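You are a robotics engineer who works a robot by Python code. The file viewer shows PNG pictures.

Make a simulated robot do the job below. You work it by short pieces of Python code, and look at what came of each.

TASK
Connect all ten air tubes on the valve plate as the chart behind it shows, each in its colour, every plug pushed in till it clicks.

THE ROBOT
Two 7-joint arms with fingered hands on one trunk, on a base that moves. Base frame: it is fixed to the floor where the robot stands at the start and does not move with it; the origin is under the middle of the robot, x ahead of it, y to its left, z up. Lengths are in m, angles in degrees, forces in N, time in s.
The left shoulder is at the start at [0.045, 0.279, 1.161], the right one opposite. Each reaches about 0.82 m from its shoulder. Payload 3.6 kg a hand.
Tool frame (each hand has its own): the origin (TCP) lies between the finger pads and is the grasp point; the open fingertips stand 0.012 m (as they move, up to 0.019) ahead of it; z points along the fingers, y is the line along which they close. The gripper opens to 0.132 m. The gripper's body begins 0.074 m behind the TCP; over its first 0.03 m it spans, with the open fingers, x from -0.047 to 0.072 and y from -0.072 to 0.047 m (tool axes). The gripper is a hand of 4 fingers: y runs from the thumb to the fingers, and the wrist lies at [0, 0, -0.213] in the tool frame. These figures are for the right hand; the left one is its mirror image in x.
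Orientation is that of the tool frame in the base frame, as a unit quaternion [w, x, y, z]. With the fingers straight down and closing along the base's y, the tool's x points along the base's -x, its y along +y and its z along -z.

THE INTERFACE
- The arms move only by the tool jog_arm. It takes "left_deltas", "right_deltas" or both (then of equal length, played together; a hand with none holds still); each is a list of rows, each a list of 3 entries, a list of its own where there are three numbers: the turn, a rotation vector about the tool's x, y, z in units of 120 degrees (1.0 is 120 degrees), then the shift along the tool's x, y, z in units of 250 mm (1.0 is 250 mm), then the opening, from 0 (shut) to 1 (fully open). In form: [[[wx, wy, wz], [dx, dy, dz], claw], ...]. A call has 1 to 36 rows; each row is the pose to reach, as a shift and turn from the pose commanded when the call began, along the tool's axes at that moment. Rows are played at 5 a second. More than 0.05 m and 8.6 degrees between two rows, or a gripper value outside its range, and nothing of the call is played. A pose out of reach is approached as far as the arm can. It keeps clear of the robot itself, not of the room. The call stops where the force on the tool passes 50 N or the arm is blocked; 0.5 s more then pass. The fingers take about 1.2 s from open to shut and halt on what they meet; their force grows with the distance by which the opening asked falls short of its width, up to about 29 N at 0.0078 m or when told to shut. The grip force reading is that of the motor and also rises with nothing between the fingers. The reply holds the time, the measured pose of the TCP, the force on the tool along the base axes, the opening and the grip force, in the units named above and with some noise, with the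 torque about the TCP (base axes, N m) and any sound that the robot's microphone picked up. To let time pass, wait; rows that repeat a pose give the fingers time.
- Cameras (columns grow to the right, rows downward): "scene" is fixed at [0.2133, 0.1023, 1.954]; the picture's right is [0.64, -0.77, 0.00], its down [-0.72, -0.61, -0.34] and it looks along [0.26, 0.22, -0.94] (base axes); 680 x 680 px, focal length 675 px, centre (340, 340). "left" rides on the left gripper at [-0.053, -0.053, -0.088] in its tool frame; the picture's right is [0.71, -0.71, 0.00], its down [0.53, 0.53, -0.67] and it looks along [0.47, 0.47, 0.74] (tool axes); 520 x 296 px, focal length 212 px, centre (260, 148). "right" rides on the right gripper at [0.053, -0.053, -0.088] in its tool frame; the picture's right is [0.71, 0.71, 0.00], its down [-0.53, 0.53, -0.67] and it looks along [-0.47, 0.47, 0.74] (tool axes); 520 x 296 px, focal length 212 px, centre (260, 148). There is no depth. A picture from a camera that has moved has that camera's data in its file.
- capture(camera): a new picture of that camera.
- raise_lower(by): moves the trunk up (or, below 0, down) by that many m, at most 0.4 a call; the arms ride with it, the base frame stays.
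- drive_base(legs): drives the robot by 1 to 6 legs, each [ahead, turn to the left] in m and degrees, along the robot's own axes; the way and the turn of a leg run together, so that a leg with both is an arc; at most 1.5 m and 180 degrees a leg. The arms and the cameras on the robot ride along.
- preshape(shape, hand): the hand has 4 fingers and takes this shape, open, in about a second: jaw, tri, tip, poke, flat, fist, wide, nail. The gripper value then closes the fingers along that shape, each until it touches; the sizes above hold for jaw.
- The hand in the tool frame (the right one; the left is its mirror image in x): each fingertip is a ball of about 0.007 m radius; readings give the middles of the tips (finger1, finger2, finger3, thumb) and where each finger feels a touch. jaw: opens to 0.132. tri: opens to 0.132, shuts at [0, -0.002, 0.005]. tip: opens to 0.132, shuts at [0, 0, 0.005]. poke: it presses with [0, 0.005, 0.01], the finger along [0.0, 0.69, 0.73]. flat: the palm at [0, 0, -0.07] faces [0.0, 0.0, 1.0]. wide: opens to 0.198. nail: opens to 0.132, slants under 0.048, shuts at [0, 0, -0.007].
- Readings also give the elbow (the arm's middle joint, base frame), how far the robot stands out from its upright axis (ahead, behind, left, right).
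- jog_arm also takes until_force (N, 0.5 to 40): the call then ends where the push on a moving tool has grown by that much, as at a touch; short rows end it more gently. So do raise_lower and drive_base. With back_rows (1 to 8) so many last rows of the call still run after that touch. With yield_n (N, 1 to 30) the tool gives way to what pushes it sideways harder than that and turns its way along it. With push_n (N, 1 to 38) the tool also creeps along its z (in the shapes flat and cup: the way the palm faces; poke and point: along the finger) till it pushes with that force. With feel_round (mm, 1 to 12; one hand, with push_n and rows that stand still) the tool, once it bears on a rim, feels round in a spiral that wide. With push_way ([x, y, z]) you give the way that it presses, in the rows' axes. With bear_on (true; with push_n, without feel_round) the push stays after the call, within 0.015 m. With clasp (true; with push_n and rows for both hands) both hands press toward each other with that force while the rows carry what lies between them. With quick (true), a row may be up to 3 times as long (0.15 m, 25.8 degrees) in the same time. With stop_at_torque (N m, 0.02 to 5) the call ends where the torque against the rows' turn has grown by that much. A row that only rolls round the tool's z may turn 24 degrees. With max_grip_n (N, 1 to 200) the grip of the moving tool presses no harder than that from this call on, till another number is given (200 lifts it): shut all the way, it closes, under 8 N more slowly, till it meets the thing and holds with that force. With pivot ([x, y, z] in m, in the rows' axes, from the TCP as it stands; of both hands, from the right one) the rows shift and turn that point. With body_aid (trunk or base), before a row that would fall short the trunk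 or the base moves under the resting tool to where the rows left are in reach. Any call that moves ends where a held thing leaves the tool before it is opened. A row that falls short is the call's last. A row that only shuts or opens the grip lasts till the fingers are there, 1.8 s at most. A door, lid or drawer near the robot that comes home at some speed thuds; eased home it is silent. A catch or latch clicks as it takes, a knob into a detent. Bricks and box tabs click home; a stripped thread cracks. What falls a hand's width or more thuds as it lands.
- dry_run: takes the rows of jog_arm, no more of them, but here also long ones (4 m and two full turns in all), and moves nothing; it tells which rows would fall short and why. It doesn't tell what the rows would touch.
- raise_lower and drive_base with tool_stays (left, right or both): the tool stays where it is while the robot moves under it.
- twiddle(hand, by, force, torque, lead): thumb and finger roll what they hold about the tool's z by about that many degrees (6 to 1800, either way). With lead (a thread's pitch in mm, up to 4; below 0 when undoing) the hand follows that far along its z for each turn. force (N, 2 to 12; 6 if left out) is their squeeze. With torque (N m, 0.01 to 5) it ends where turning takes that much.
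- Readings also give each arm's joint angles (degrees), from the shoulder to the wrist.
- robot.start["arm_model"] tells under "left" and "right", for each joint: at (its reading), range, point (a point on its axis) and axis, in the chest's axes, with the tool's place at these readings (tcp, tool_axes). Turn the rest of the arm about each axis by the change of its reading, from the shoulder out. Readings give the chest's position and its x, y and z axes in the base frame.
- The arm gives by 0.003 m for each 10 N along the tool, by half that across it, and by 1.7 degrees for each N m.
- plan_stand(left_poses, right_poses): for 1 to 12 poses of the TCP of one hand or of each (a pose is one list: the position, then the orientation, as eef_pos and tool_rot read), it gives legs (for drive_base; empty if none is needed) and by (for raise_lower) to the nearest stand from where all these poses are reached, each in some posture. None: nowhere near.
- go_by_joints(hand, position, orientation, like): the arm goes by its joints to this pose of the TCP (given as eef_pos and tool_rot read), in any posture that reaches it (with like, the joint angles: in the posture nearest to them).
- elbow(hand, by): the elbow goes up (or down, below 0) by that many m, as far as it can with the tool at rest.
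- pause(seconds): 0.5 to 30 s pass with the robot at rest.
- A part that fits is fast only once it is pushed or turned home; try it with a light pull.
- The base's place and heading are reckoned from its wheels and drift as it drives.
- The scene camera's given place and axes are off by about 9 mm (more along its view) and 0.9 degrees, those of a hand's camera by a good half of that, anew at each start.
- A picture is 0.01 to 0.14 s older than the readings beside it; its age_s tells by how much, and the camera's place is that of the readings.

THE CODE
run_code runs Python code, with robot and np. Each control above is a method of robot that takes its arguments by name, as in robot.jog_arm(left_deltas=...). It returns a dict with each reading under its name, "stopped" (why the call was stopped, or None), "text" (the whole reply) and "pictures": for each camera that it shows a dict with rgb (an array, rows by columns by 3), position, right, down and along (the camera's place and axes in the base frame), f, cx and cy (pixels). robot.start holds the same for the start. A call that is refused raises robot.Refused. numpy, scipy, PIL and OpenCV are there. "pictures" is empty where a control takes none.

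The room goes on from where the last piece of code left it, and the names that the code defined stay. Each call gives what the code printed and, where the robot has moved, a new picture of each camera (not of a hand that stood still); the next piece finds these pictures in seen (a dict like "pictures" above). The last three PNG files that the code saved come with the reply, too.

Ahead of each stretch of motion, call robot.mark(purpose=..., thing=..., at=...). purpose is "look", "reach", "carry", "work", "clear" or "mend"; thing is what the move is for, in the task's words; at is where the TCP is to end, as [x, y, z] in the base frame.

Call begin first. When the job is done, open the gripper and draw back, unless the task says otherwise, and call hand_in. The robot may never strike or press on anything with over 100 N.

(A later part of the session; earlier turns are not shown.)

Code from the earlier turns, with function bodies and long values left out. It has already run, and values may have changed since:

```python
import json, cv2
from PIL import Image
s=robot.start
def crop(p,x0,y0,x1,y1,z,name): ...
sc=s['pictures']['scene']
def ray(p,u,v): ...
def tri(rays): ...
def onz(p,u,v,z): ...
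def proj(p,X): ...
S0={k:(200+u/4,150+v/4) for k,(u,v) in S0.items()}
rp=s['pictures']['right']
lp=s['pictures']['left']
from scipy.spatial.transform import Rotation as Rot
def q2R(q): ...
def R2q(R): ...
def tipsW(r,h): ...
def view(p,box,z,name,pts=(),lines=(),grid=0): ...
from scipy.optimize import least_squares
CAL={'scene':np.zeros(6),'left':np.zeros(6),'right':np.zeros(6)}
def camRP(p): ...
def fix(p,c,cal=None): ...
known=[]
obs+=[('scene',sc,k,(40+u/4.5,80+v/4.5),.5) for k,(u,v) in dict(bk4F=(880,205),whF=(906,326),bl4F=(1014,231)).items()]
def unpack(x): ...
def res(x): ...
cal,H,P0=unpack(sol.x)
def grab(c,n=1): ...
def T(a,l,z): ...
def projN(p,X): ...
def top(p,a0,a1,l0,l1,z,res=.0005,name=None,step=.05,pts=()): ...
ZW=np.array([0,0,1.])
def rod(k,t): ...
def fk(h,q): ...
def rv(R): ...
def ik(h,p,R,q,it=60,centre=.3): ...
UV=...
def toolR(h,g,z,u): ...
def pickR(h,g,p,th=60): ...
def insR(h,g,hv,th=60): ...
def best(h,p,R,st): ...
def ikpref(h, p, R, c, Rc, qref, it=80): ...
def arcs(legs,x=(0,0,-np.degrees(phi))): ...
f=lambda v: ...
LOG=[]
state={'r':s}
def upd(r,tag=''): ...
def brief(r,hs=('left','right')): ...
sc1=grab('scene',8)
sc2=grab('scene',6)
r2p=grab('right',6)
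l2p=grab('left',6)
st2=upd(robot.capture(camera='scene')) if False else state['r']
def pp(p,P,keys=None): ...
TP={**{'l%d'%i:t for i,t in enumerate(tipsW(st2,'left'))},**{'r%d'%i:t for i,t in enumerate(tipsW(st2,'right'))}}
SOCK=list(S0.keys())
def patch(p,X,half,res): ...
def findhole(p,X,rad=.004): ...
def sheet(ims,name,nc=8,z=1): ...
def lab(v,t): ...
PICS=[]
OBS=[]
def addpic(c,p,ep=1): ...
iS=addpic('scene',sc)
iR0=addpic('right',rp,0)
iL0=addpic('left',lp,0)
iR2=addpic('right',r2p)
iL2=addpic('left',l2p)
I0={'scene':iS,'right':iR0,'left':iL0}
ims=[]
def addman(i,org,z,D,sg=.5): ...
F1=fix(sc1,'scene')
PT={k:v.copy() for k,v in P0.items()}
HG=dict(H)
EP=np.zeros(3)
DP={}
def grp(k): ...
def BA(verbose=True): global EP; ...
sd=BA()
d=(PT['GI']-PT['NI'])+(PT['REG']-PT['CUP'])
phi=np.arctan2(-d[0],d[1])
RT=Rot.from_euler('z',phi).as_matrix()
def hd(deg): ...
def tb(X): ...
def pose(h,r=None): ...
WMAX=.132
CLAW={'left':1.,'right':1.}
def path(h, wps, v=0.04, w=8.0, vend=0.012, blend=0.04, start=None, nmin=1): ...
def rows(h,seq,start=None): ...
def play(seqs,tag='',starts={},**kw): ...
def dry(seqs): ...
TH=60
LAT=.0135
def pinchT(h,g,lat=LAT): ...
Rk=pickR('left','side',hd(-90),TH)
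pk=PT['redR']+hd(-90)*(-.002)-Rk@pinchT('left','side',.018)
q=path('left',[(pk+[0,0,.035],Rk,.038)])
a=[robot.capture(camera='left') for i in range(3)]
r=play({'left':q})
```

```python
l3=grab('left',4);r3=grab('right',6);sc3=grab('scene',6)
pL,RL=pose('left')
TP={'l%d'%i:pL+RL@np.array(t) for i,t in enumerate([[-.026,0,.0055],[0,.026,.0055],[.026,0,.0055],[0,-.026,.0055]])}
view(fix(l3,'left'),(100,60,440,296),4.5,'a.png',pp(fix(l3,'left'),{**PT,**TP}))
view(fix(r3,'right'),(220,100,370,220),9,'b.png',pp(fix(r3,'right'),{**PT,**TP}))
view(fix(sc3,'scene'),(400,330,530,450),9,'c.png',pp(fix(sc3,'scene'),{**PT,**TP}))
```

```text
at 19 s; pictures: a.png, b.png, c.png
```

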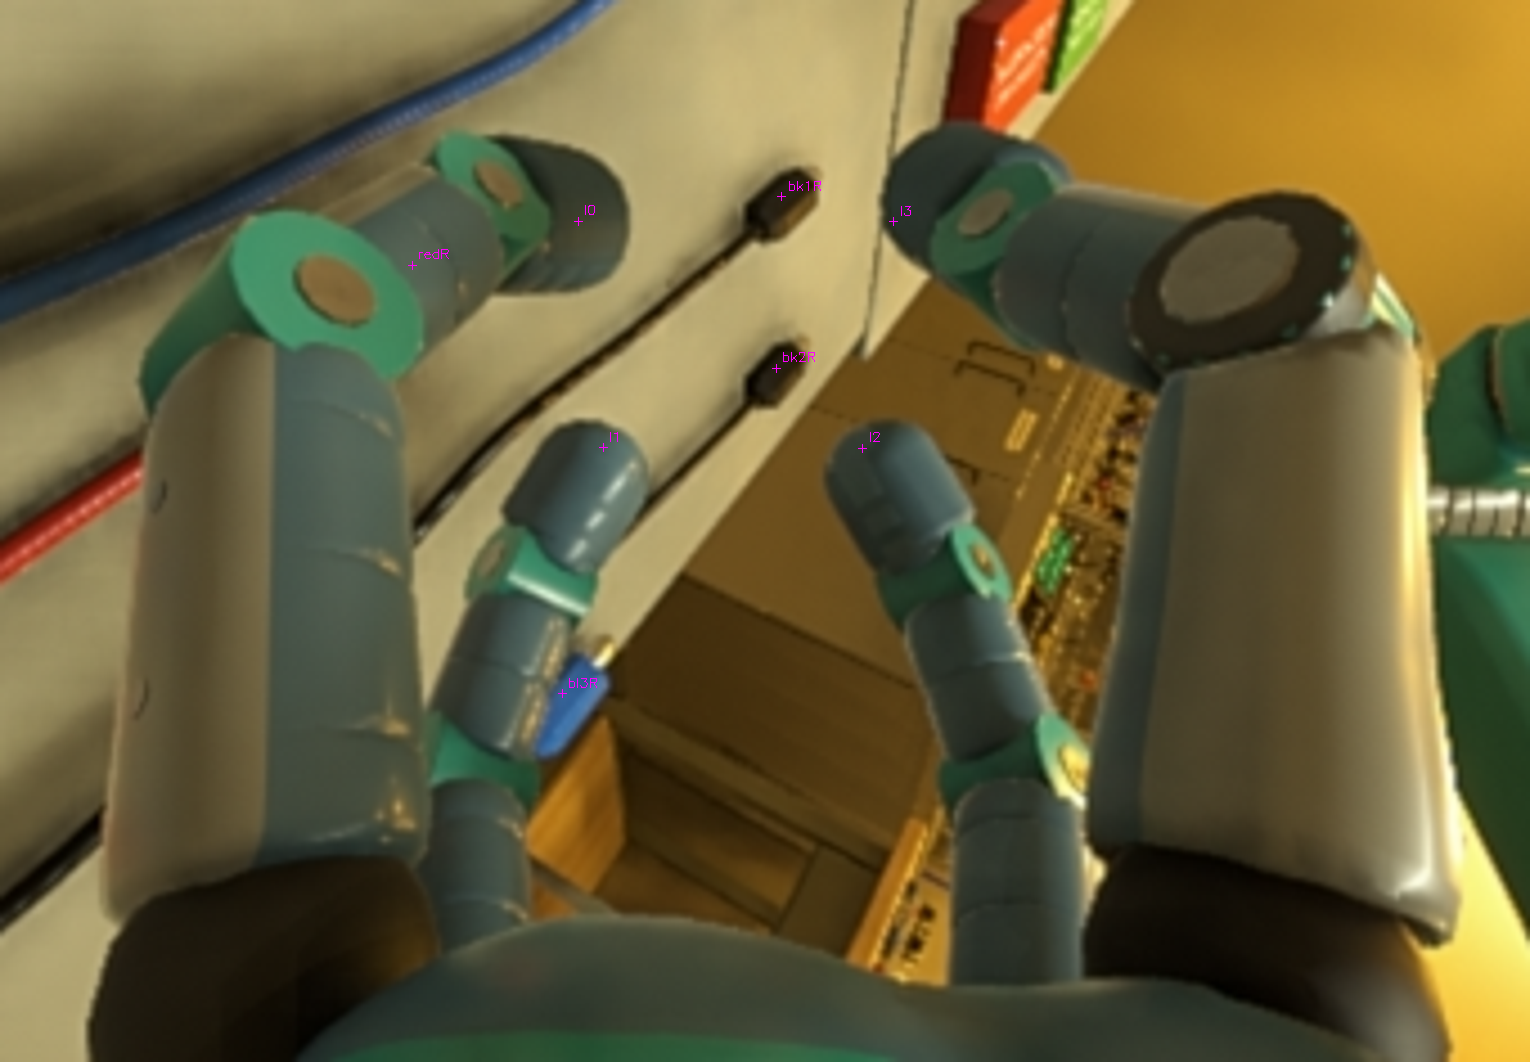

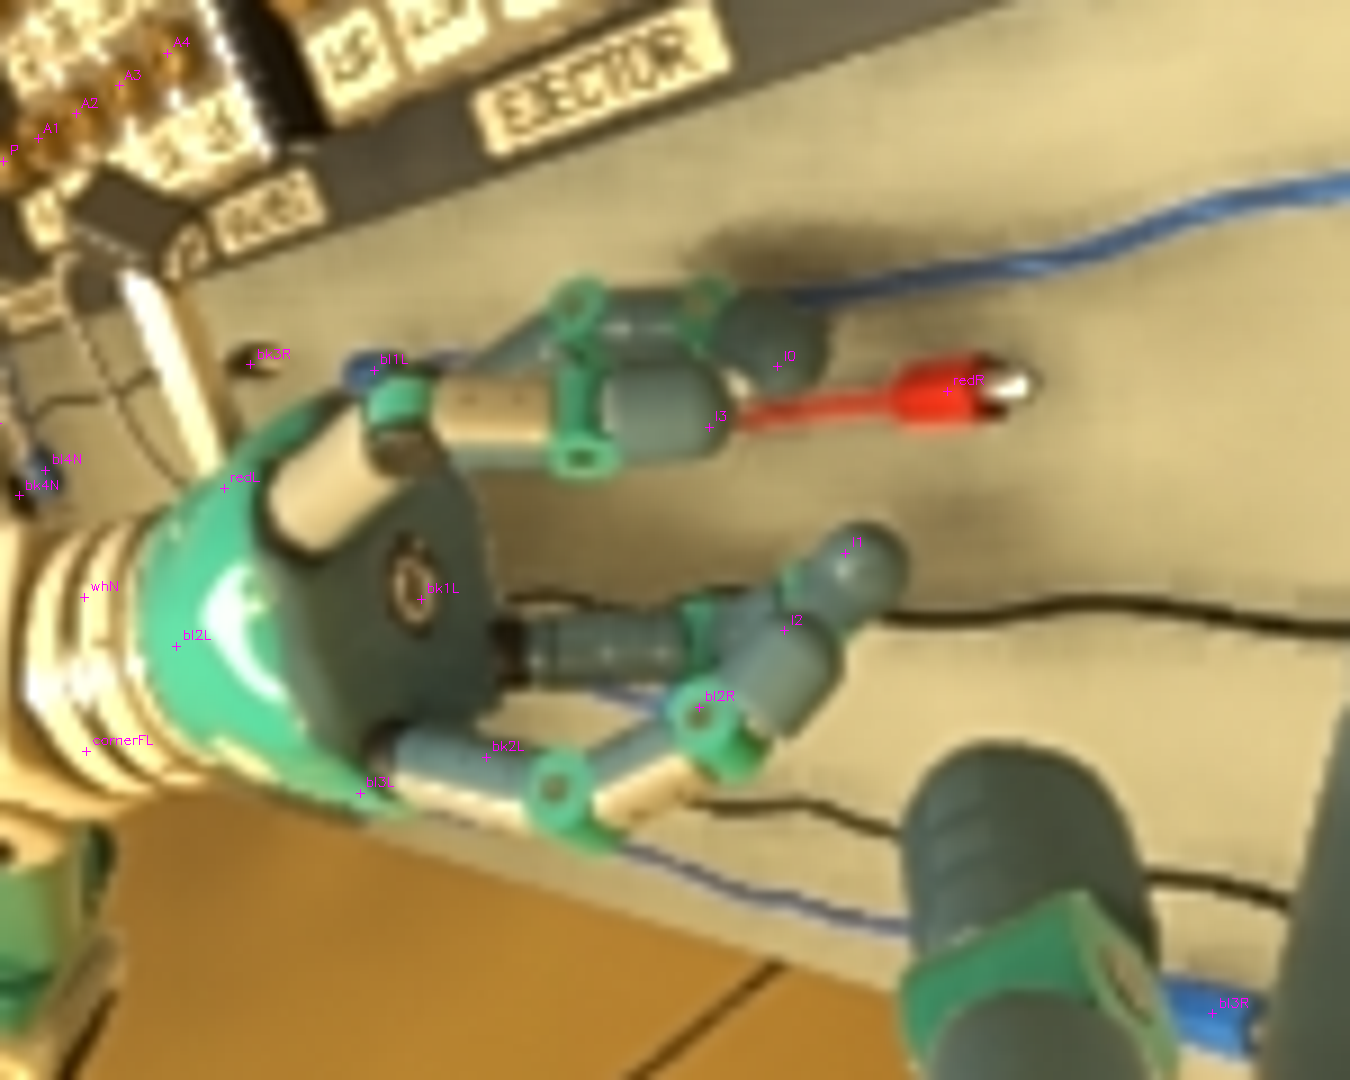

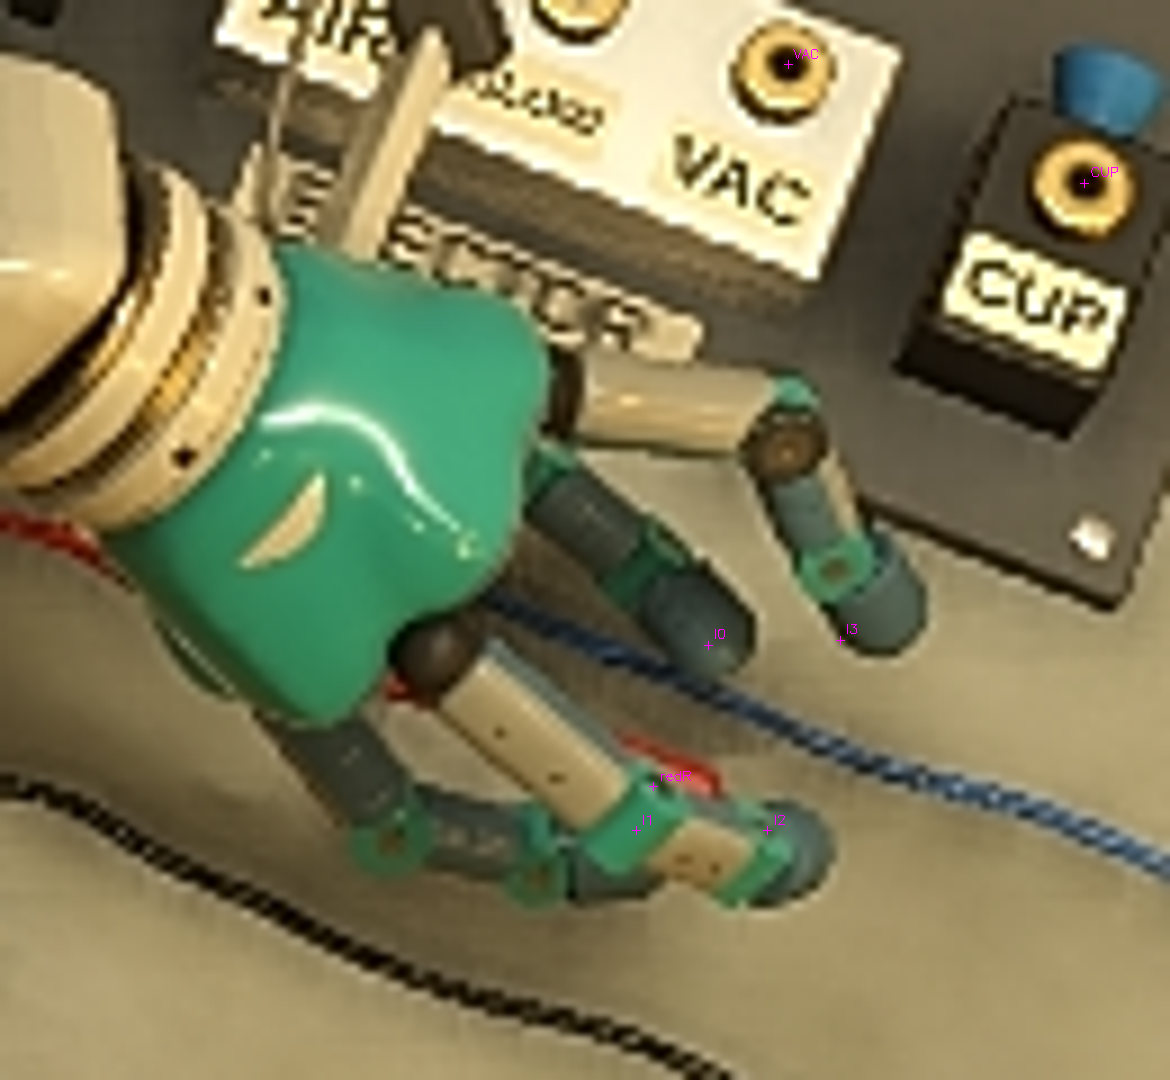

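```python
def camT(h):
    # calibrated hand camera in the tool frame
    p=s['pictures'][h];p0,R0=pose(h,s);q=fix(p,h);o=dict(q)
    o['position']=R0.T@(q['position']-p0)
    for k in('right','down','along'):o[k]=R0.T@q[k]
    return o
cL=camT('left');print(cL['position'],cL['along'])
def onplane(p,uv,n,d):
    o,dr=ray(p,*uv);n=np.array(n,float);return o+dr*(d-n@o)/(n@dr)
f=lambda u,v:(100+u/4.5,60+v/4.5)
for nm,uv,n in [('f1 PIP',f(336,290),(0,1,0)),('f1 DIP',f(497,185),(0,1,0)),('th PIP',f(1228,270),(1,0,0)),('th DIP',f(985,210),(1,0,0)),('f2 DIP',f(490,560),(1,0,0)),('f3 DIP',f(980,560),(0,1,0)),('f3 PIP',f(1075,768),(0,1,0))]:print(nm,onplane(cL,uv,n,-.0085))
for nm,uv in [('f3PIP',(555,789)),('f3DIP',(699,717))]:
    o,dr=ray(fix(r3,'right'),220+uv[0]/9,100+uv[1]/9);o=RL.T@(o-pL);dr=RL.T@dr;print(nm,o+dr*(-.0085-o[1])/dr[1])
r=upd(robot.pause(seconds=.5));print(r['text'])
```

```text
[-0.0547 -0.0514 -0.0885] [0.4627 0.4652 0.7547]
f1 PIP [-0.0474 -0.0085 -0.0372]
f1 DIP [-0.0397 -0.0085 -0.0133]
th PIP [-0.0085 -0.0503 -0.038 ]
th DIP [-0.0085 -0.0377 -0.0151]
f2 DIP [-0.0085  0.0362 -0.0114]
f3 DIP [ 0.0334 -0.0085 -0.0129]
f3 PIP [ 0.0432 -0.0085 -0.0363]
f3PIP [ 0.051  -0.0085 -0.033 ]
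f3DIP [ 0.0426 -0.0085 -0.0058]
time_s: 19.8
left_eef_pos: [0.5398, 0.123, 0.9182]
left_tool_rot: [-0.121, -0.447, 0.742, -0.484]
left_wrist_force: [0.2, 0.4, -0.9]
left_mean force: [0.04, 0.54, 0.08]
left_torque: [-0.02, -0.01, 0.01]
left_width: 0.0361
left_gripper_force: 0.0
left_shape: jaw
left_fingertips: [[-0.0208, -0.0003, 0.0046], [0.0003, 0.0213, 0.004], [0.0212, 0.0006, 0.0038], [0.0004, -0.024, 0.0034]]
left_joint angles: [31.6, 9.9, -53.6, 89.9, -115.6, 46.3, 6.1]
left_elbow: [0.2735, 0.4946, 1.0104]
right_eef_pos: [0.6571, -0.0213, 1.0677]
right_tool_rot: [-0.454, 0.735, -0.496, -0.089]
right_wrist_force: [-0.1, 0.9, 1.1]
right_mean force: [-0.23, 0.1, 0.03]
right_torque: [0.0, -0.01, 0.01]
right_width: 0.1318
right_gripper_force: 0.0
right_shape: jaw
right_fingertips: [[0.0721, -0.0001, 0.0048], [-0.0001, 0.0724, 0.0046], [-0.0722, -0.0001, 0.0041], [-0.0002, -0.0734, 0.0047]]
right_joint angles: [0.4, 59.4, 3.1, 123.2, -93.9, 57.4, 20.5]
right_elbow: [0.3753, -0.3613, 1.1116]
trunk travel left (down, up): [-0.544, 0.131]
robot x, y, heading: [0.1653, 0.1512, 17.2]
stands out: [0.492, 0.259, 0.363, 0.629]
chest position: [0.1651, 0.1516, 1.2679]
chest axes: [[0.9552, 0.296, -0.0052], [-0.296, 0.9552, 0.0], [0.005, 0.0015, 1.0]]
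at 20 s; pictures: scene, left
```

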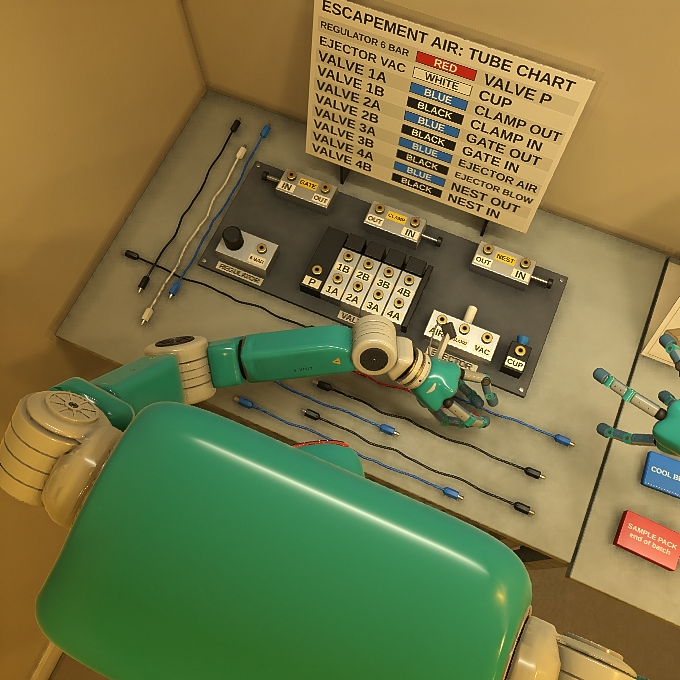

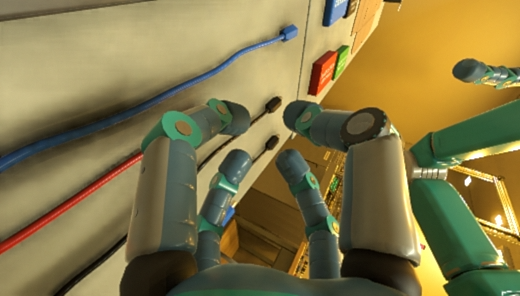

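```python
i=addpic('left',l3);addman(i,(100,60),4.5,dict(bk1R=(782,205),bk2R=(776,373)),.7);sd=BA(False);print(tb(PT['redR']))
p_=hd(-90);Rk=pickR('left','side',p_,TH)
axis=PT['redR']-p_*.0025   # pinch spot on the plug's axis
pk=axis+[0,0,.001]-Rk@(-.0135*UV['left','side']+[0,0,.004]);print(tb(pk))
p0,R0=pose('left')
q=[(np.r_[pk[:2],z],Rk,.042) for z in (p0[2]-.01,p0[2]-.02,pk[2]+.008,pk[2]+.005,pk[2]+.003,pk[2]+.001,pk[2]-.001)]
r=play({'left':q},until_force=3.);brief(r,['left']);print(r['text'][:700]);print(tipsW(r,'left')@RT)
def close_views(h,X,name='a.png',n=3):
    out=[]
    for c,half,z in(('left',70,4.5),('right',70,4.5),('scene',45,7)):
        p=fix(grab(c,n),c);uv,d=projN(p,X)
        if c!=h and c!='scene':half=35;z=9
        if d<0 or not(-20<uv[0]<p['rgb'].shape[1]+20 and -20<uv[1]<p['rgb'].shape[0]+20):continue
        x,y=int(uv[0]),int(uv[1]);out.append(view(p,(x-half,y-half,x+half,y+half),z,None,pp(p,{'':X,**{str(i):t for i,t in enumerate(tipsW(state['r'],h))}})))
    sheet(out,name,3)
close_views('left',axis)
```

```text
[ 0.5538 -0.0387  0.8664]
[ 0.5538 -0.0395  0.8811]
  > left joints allow a turn about the tool's z of: [260.0, -130.0]
  > stopped in row 6 (left hand): the force on the tool changed by as much as was asked; the commanded pose now lies on the row's line, as far along as the tool got
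t 22.0 stopped stopped in row 6 (left hand): the force on the tool changed by as much as was asked; the commanded pose now lies on the row's line, as far along as the tool got
left tcp [ 0.5537 -0.0386  0.8884] F [-1.4479  1.0741  2.2   ] w 0.0422 g 0.0 q [30.5, 9.2, -54.7, 84.6, -112.3, 43.2, -0.4] elb [0.399 0.388 1.009]
time_s: 22.0
left_eef_pos: [0.5405, 0.1262, 0.8884]
left_tool_rot: [-0.12, -0.447, 0.743, -0.484]
left_wrist_force: [-1.7, 0.6, 2.2]
left_torque: [0.09, -0.04, 0.0]
left_width: 0.0422
left_gripper_force: 0.0
left_shape: jaw
left_fingertips: [[-0.0265, 0.0005, 0.0047], [-0.0001, 0.0267, 0.0057], [0.0275, -0.0005, 0.0049], [0.0, -0.0277, 0.0055]]
left_joint angles: [30.5, 9.2, -54.7, 84.6, -112.3, 43.2, -0.4]
left_elbow: [0.2674, 0.4887, 1.0093]
right_eef_pos: [0.6568, -0.0213, 1.0679]
right_tool_rot: [-0.454, 0.735, -0.496, -0.089]
right_wrist_force: [-0.7, 0.1, 0.8]
right_torque: [0.03, 0.03, 0.03]
right_width: 0.1318
right_gripper_force: 0.0
right_shape: jaw
right_fingertips: [[0.0721, -0.0
[[ 0.5721 -0.0331  0.8695]
 [ 0.5349 -0.034   0.8691]
 [ 0.5346 -0.0528  0.903 ]
 [ 0.5733 -0.0532  0.9026]]
at 22 s; pictures: scene, left, a.png
```

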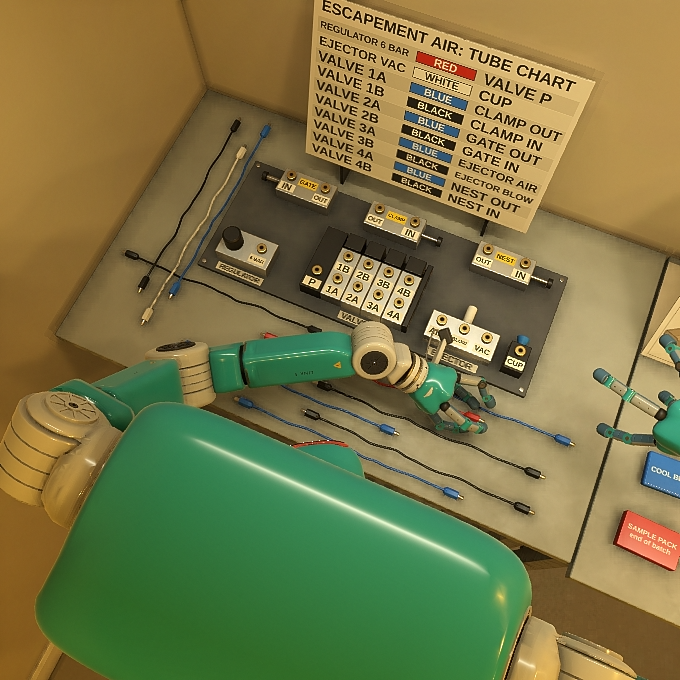

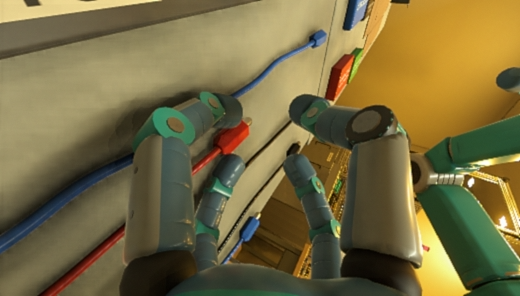

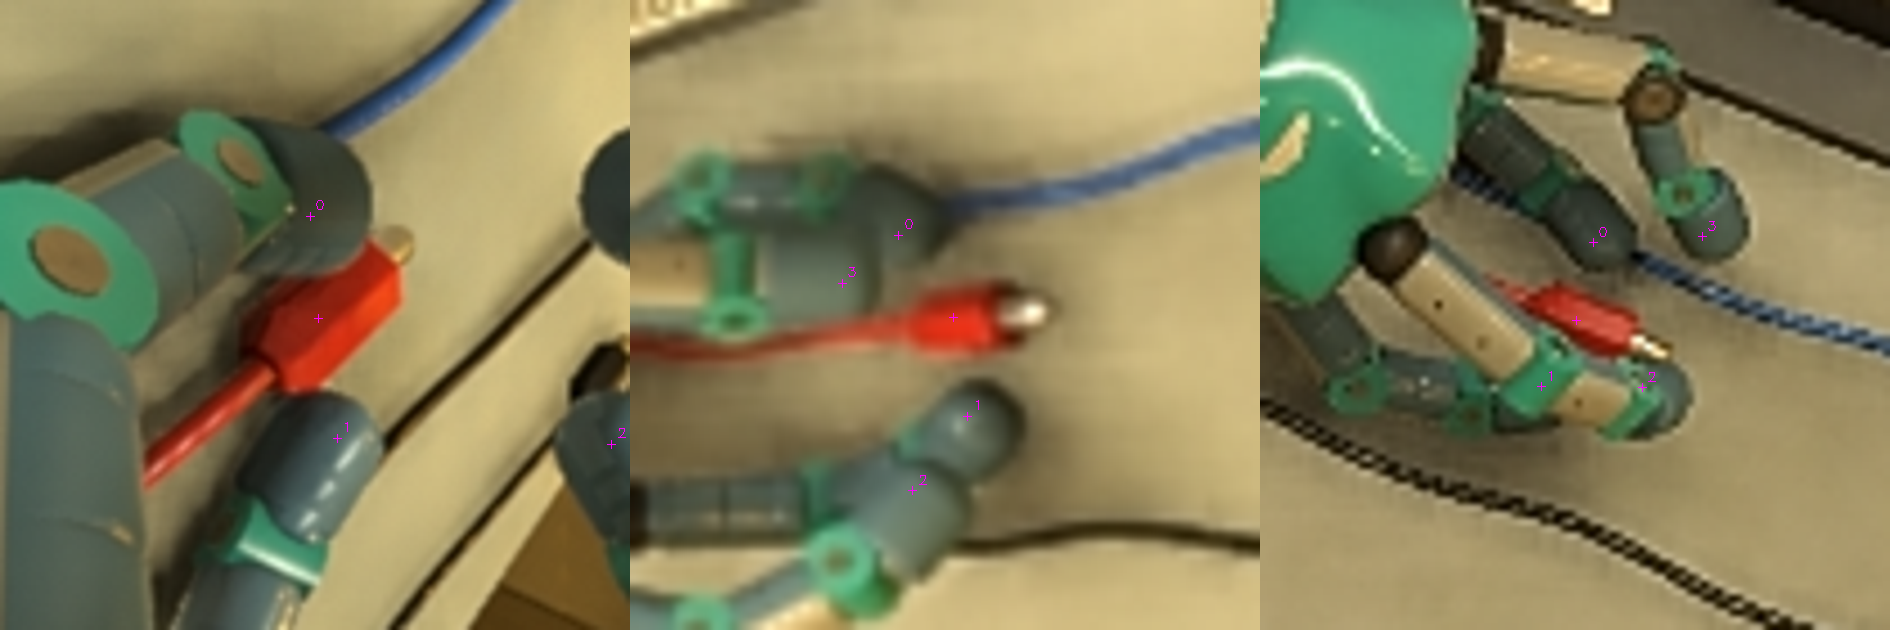

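```python
ut=UV['left','side'];Rk=pickR('left','side',p_,56)
def pickpose(R,ut,axis,p,lat,zt,latf=.0135):
    # tips at height zt now, and at the spot on the axis once they have closed
    pf=axis-R@(-latf*ut+[0,0,.0045]);t=R@(-lat*ut+[0,0,.005]);return np.r_[pf[:2],zt-t[2]]
q=[(pickpose(Rk,ut,axis,p_,.0186,.8685),Rk,.042),(pickpose(Rk,ut,axis,p_,.0165,.8672),Rk,.033),(pickpose(Rk,ut,axis,p_,.0165,.8672),Rk,.033)]
r=play({'left':q});brief(r,['left']);print(r['left_fingertips'],r['left_torque']);print(tipsW(r,'left')@RT)
close_views('left',axis)
```

```text
> left joints allow a turn about the tool's z of: [270.0, -110.0]
t 23.1 stopped None
left tcp [ 0.555  -0.0415  0.8841] F [-0.3895  0.434   0.2   ] w 0.0304 g 0.1 q [31.8, 8.6, -55.6, 84.5, -116.2, 45.2, 4.1] elb [0.403 0.387 1.012]
[[-0.0136, -0.0006, 0.0019], [-0.0008, 0.0167, 0.0025], [0.0147, 0.0, 0.0035], [-0.0003, -0.0189, 0.0031]] [0.0, -0.03, 0.01]
[[ 0.565  -0.038   0.8754]
 [ 0.5437 -0.0368  0.8724]
 [ 0.5446 -0.0502  0.8909]
 [ 0.5686 -0.0513  0.8934]]
at 23 s; pictures: scene, left, a.png
```

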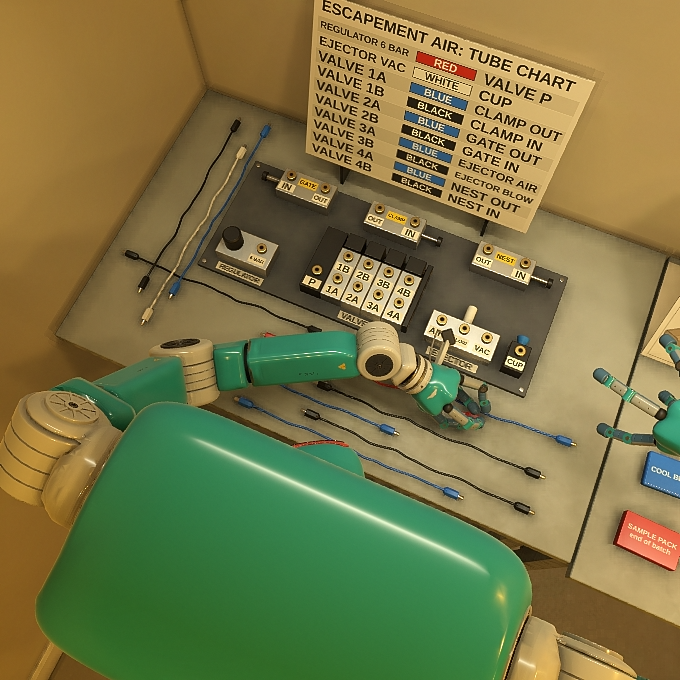

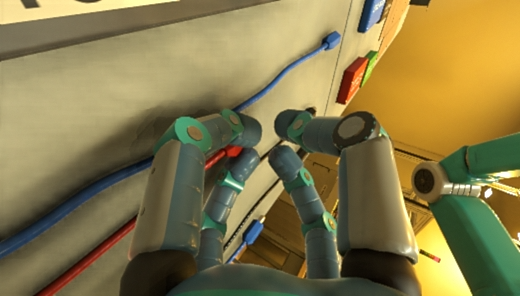

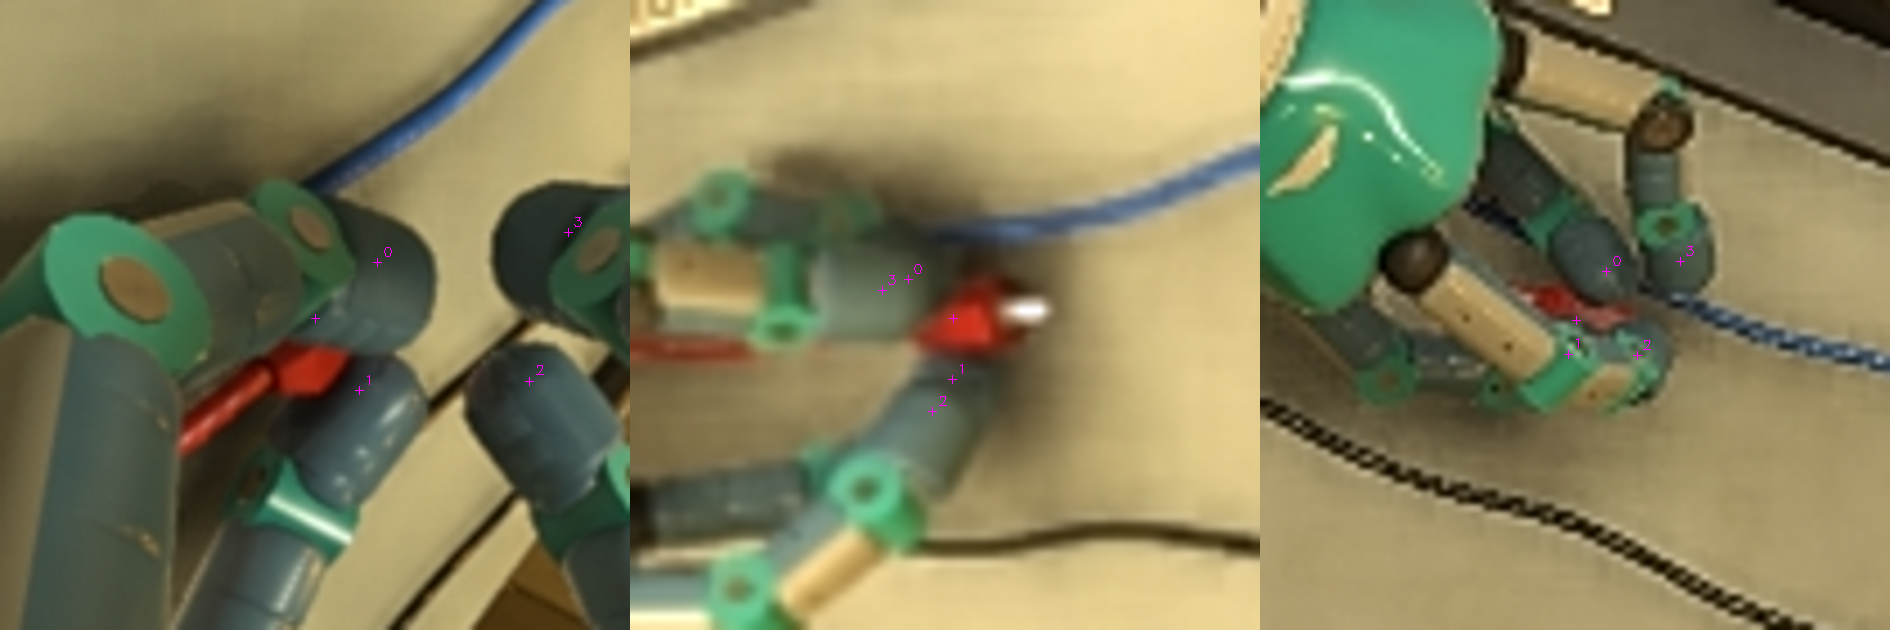

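```python
robot.mark(purpose='mend',thing='red tube plug',at=[float(x) for x in pk])
p0,R0=pose('left')
q=[(p0+[0,0,.002],Rk,.036),(p0+[0,0,.002],Rk,.036)]
r=play({'left':q});brief(r,['left']);print(r['left_fingertips'],r['left_torque']);print(tipsW(r,'left')@RT)
close_views('left',axis)
```

```text
> left_touch: [-, [-0.0042, 0.0424, -0.0028], -, -]
  > left joints allow a turn about the tool's z of: [270.0, -110.0]
t 24.0 stopped None
left tcp [ 0.5536 -0.0408  0.886 ] F [-0.809  -0.5878  3.1   ] w 0.0363 g 0.1 q [32.1, 8.7, -55.7, 85.1, -117.3, 45.8, 5.3] elb [0.409 0.385 1.011]
[[-0.0241, 0.0, 0.0053], [-0.0006, 0.0256, 0.0055], [0.0245, -0.0005, 0.0052], [0.0008, -0.0252, 0.0045]] [0.04, 0.02, -0.03]
[[ 0.5708 -0.0356  0.869 ]
 [ 0.5361 -0.035   0.8674]
 [ 0.5366 -0.055   0.8976]
 [ 0.5708 -0.0548  0.8988]]
at 24 s; pictures: scene, left, a.png
```

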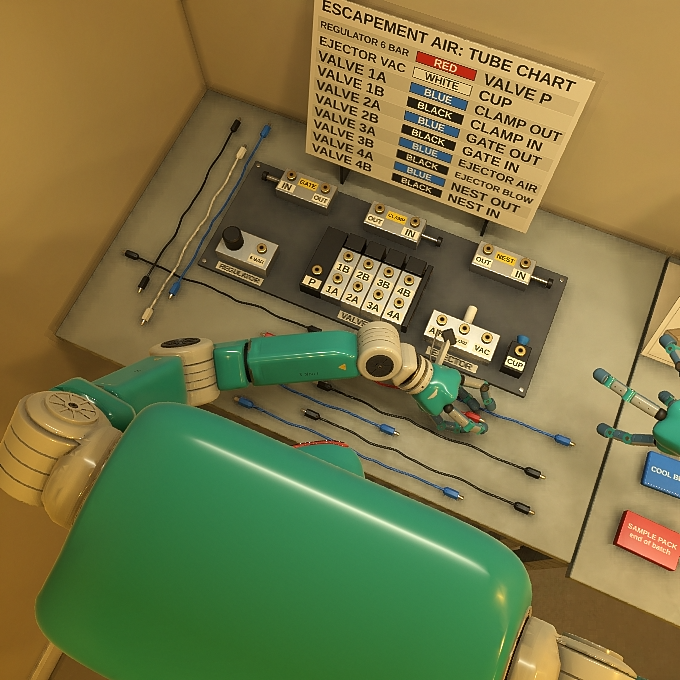

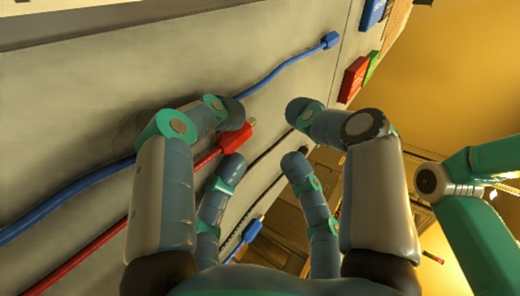

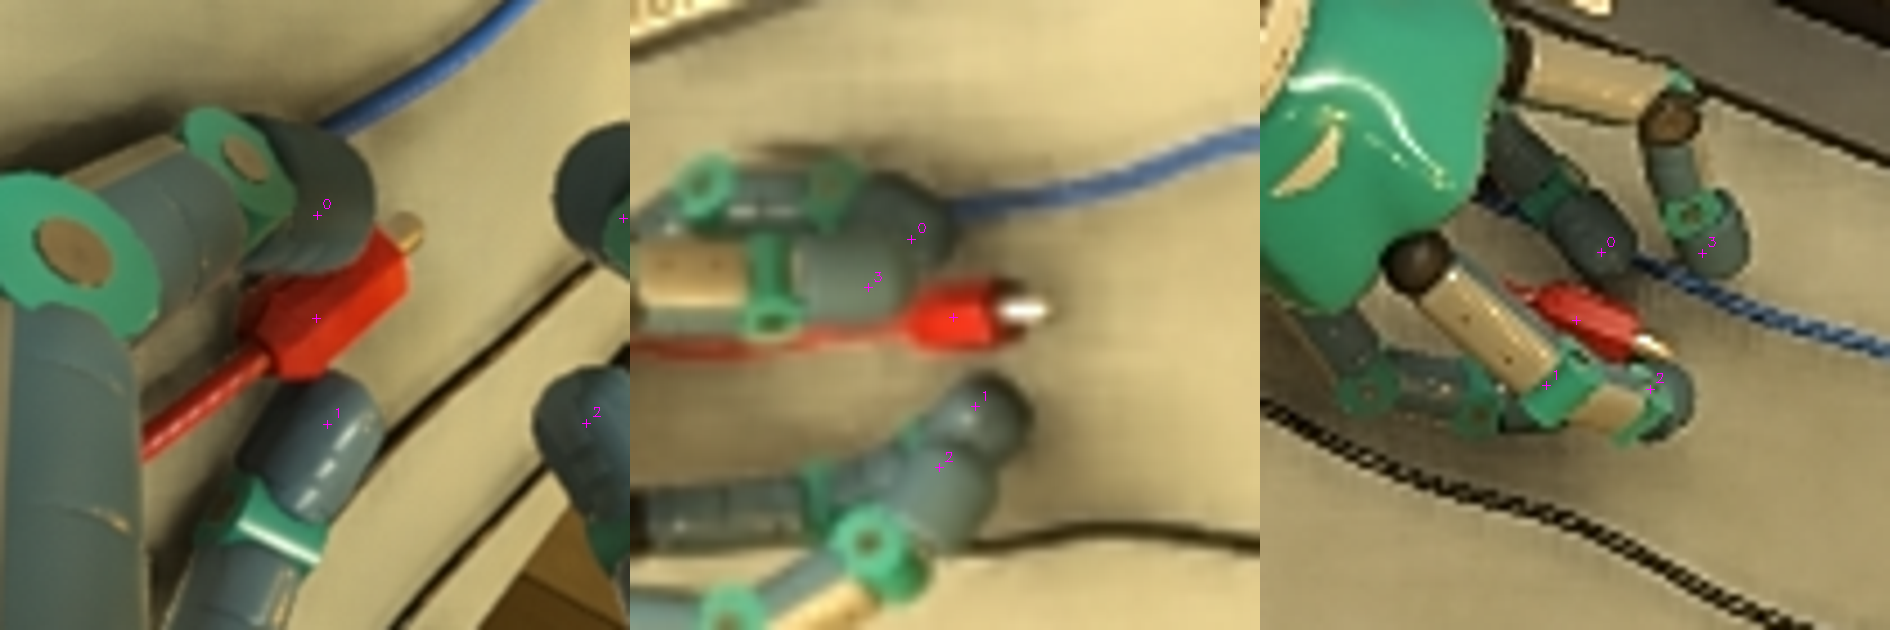

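```python
robot.mark(purpose='reach',thing='red tube plug',at=[float(x) for x in pk])
Rk=pickR('left','side',p_,50);ax2=axis+hd(0)*.0005
pa=pickpose(Rk,ut,ax2,p_,.0175,.8665);pb=pickpose(Rk,ut,ax2,p_,.0138,.8668);print(tb(pa),tb(pb))
q=[(pa,Rk,.036),((pa+pb)/2,Rk,.036),(pb,Rk,0),(pb,Rk,0),(pb,Rk,0)]
r=play({'left':q},max_grip_n=6);brief(r,['left']);print(r['left_fingertips'],r['left_torque']);print(tipsW(r,'left')@RT)
close_views('left',axis)
```

```text
[ 0.5543 -0.0414  0.8831] [ 0.5543 -0.0414  0.8806]
  > left_mean force: [0.94, 1.19, 3.62]
  > left_touch: [[-0.0127, 0.0044, 0.0065], [-0.0037, 0.0178, 0.009], -, -]
  > right_mean force: [0.05, 0.46, -0.02]
  > left joints allow a turn about the tool's z of: [280.0, -90.0]
t 25.6 stopped None
left tcp [ 0.5557 -0.0408  0.8814] F [2.0003 1.0577 3.8   ] w 0.0115 g 0.0 q [34.8, 7.7, -56.8, 84.7, -122.1, 50.4, 11.7] elb [0.421 0.378 1.022]
[[-0.0147, -0.0001, 0.0053], [0.0004, 0.0184, 0.0054], [0.0136, 0.0001, 0.0054], [0.0003, -0.0111, 0.0056]] [0.01, 0.03, -0.01]
[[ 0.5662 -0.0382  0.8701]
 [ 0.5425 -0.0368  0.8681]
 [ 0.546  -0.0511  0.8852]
 [ 0.5634 -0.0503  0.884 ]]
at 27 s; pictures: scene, left, a.png
```

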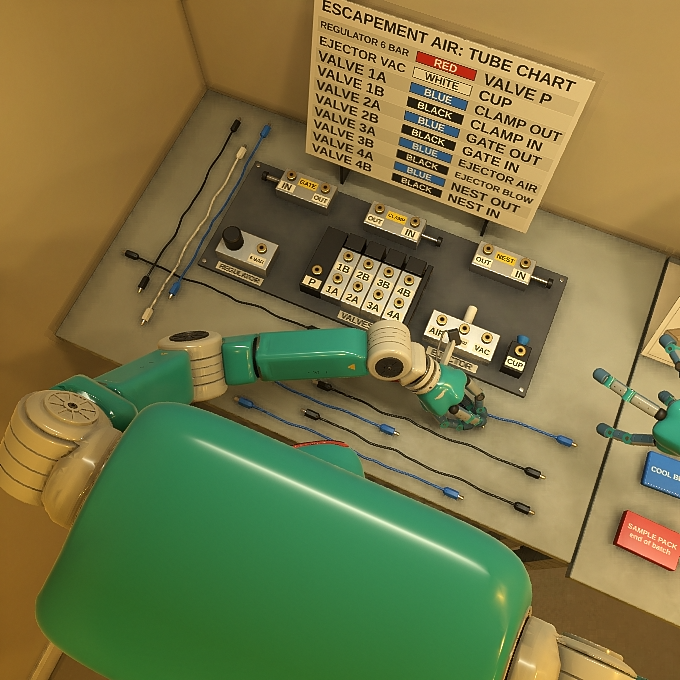

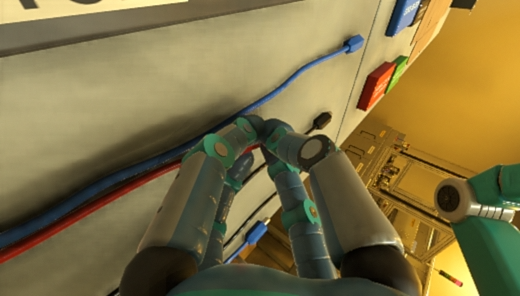

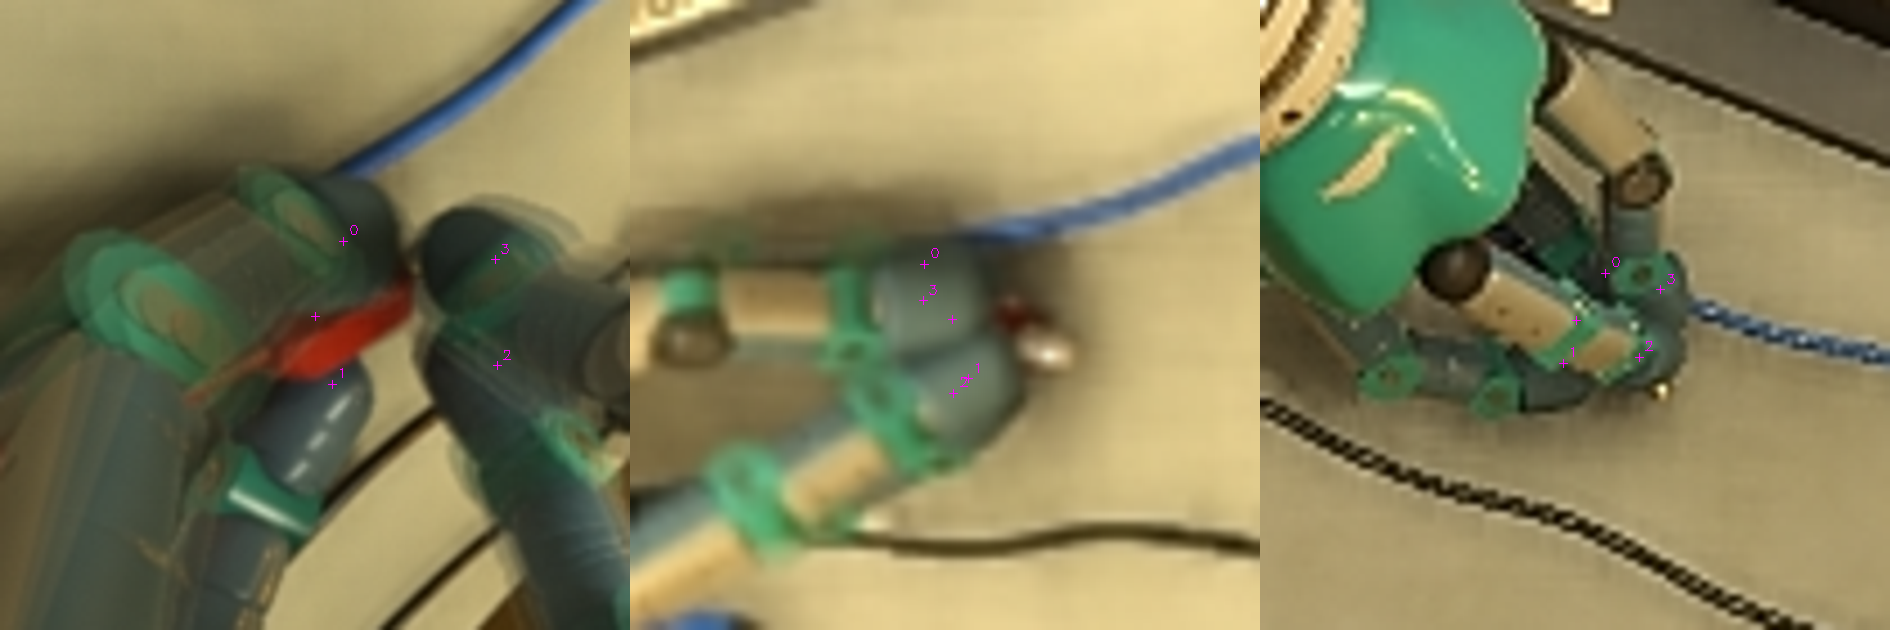

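```python
r=upd(robot.pause(seconds=.5));brief(r,['left']);print([l for l in r['text'].split('\n') if 'left_touch' in l or 'left_mean' in l or 'left_fing' in l]);print(tipsW(r,'left')@RT)
close_views('left',axis)
```

```text
t 27.3 stopped None
left tcp [ 0.555  -0.0415  0.8808] F [ 1.33   -1.4564  4.4   ] w 0.0 g 5.1 q [34.9, 7.5, -56.9, 84.7, -122.2, 50.7, 12.1] elb [0.417 0.377 1.018]
['left_mean force: [0.62, -0.13, 3.52]', 'left_fingertips: [[-0.0065, -0.0002, 0.0081], [0.0004, 0.0184, 0.0054], [0.0057, 0.0006, 0.0096], [0.0001, -0.0046, 0.0072]]', 'left_touch: [[-0.0063, 0.0014, 0.0076], [-0.003, 0.0159, 0.0075], -, -]']
[[ 0.5597 -0.0449  0.8722]
 [ 0.5416 -0.0374  0.8676]
 [ 0.5505 -0.0512  0.8774]
 [ 0.5582 -0.0492  0.8787]]
at 27 s; pictures: scene, a.png
```

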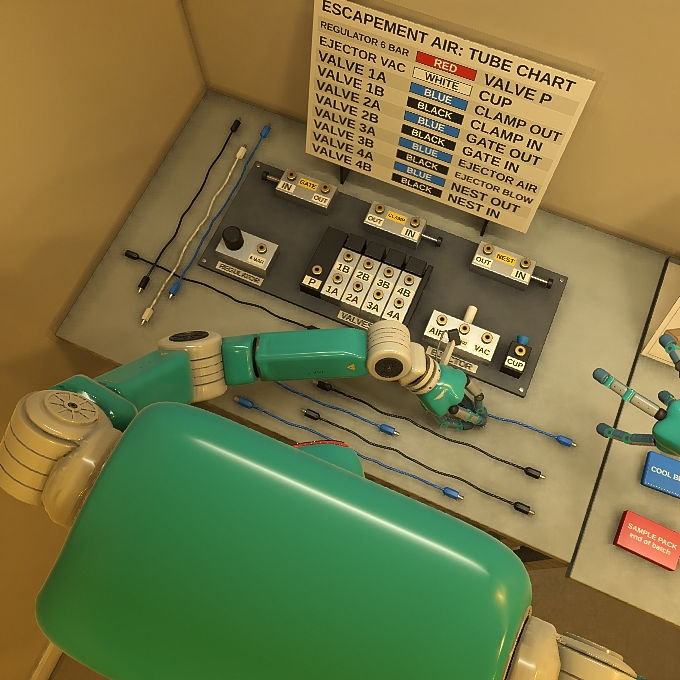

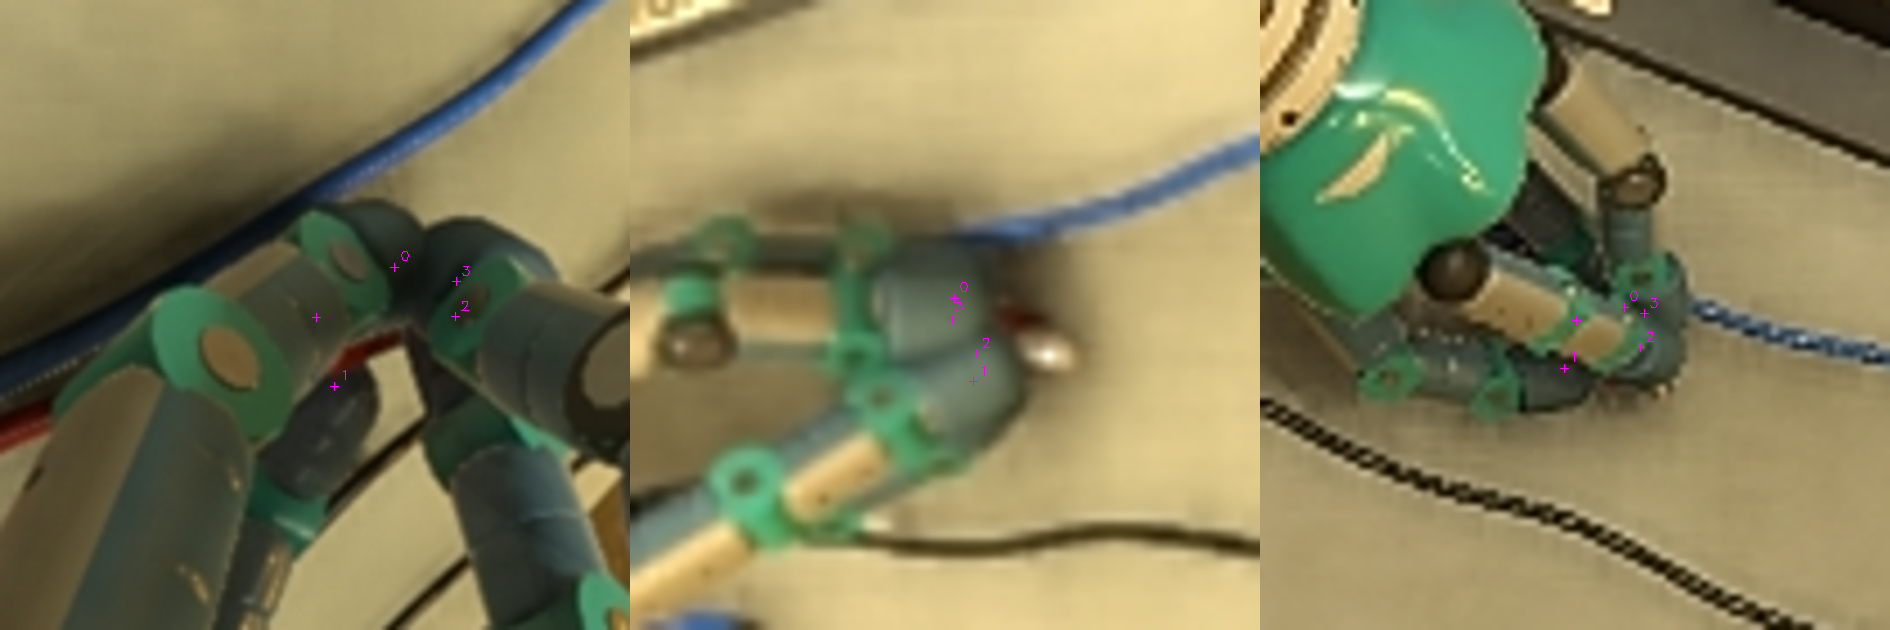

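```python
robot.mark(purpose='mend',thing='red tube plug',at=[float(x) for x in pk])
p0,R0=pose('left')
q=[(p0+[0,0,.003],Rk,.030),(p0+[0,0,.004],Rk,.030),(p0+[0,0,.004],Rk,.030)]
r=play({'left':q});brief(r,['left']);print(r['left_fingertips'],r['left_torque']);print(tipsW(r,'left')@RT)
close_views('left',axis)
def plugmodel(F,d,roll=0):
    # F: centre of the body's front face, d: towards the pin
    e=np.cross(d,ZW);e=e/np.linalg.norm(e) if np.linalg.norm(e)>.2 else np.cross(d,hd(0))/np.linalg.norm(np.cross(d,hd(0)));g=np.cross(e,d)
    ring=lambda x,r,n:[F+d*x+r*(np.cos(t+roll)*e+np.sin(t+roll)*g) for t in np.linspace(0,2*np.pi,n+1)]
    L=[ring(0,.0069,6),ring(-.02,.0069,6),ring(-.024,.003,6),ring(.01,.003,12)]
    L+=[[a,b] for a,b in zip(L[0][:6],L[1][:6])];return L+[[F+d*.01,F-d*.04]]
def overlay(p,F,d,half=45,z=8,roll=0):
    uv,_=projN(p,F-d*.005);x,y=int(uv[0]),int(uv[1]);return view(p,(x-half,y-half,x+half,y+half),z,None,lines=[projN(p,np.array(l))[0] for l in plugmodel(F,d,roll)])
old=[x for x in LOG if abs(x[1]['time_s']-24.0)<.05][0][1]
F=PT['redR']+p_*.0115
sheet([overlay(fix(old['pictures']['left'],'left'),F,p_),overlay(fix(r3,'right'),F,p_,20,18),overlay(fix(sc1,'scene'),F,p_,20,18)],'b.png')
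```

```text
> left joints allow a turn about the tool's z of: [280.0, -90.0]
t 28.4 stopped None
left tcp [ 0.5547 -0.0409  0.8846] F [ 0.3823 -0.1178  2.5   ] w 0.0308 g 0.0 q [34.9, 7.7, -56.8, 85.4, -122.3, 50.8, 12.4] elb [0.416 0.377 1.022]
[[-0.0217, -0.0003, 0.0034], [-0.0002, 0.0221, 0.005], [0.0224, -0.0004, 0.0065], [-0.0001, -0.0223, 0.0048]] [0.01, -0.07, 0.02]
[[ 0.5702 -0.0338  0.8707]
 [ 0.5391 -0.0346  0.8694]
 [ 0.5391 -0.0562  0.8929]
 [ 0.5705 -0.0547  0.8935]]
Traceback (most recent call last):
  File "code21", line 17, in <module>
    sheet([overlay(fix(old['pictures']['left'],'left'),F,p_),overlay(fix(r3,'right'),F,p_,20,18),overlay(fix(sc1,'scene'),F,p_,20,18)],'b.png')
                       ~~~~~~~~~~~~~~~^^^^^^^^
KeyError: 'left'
at 28 s; pictures: scene, left, a.png
```

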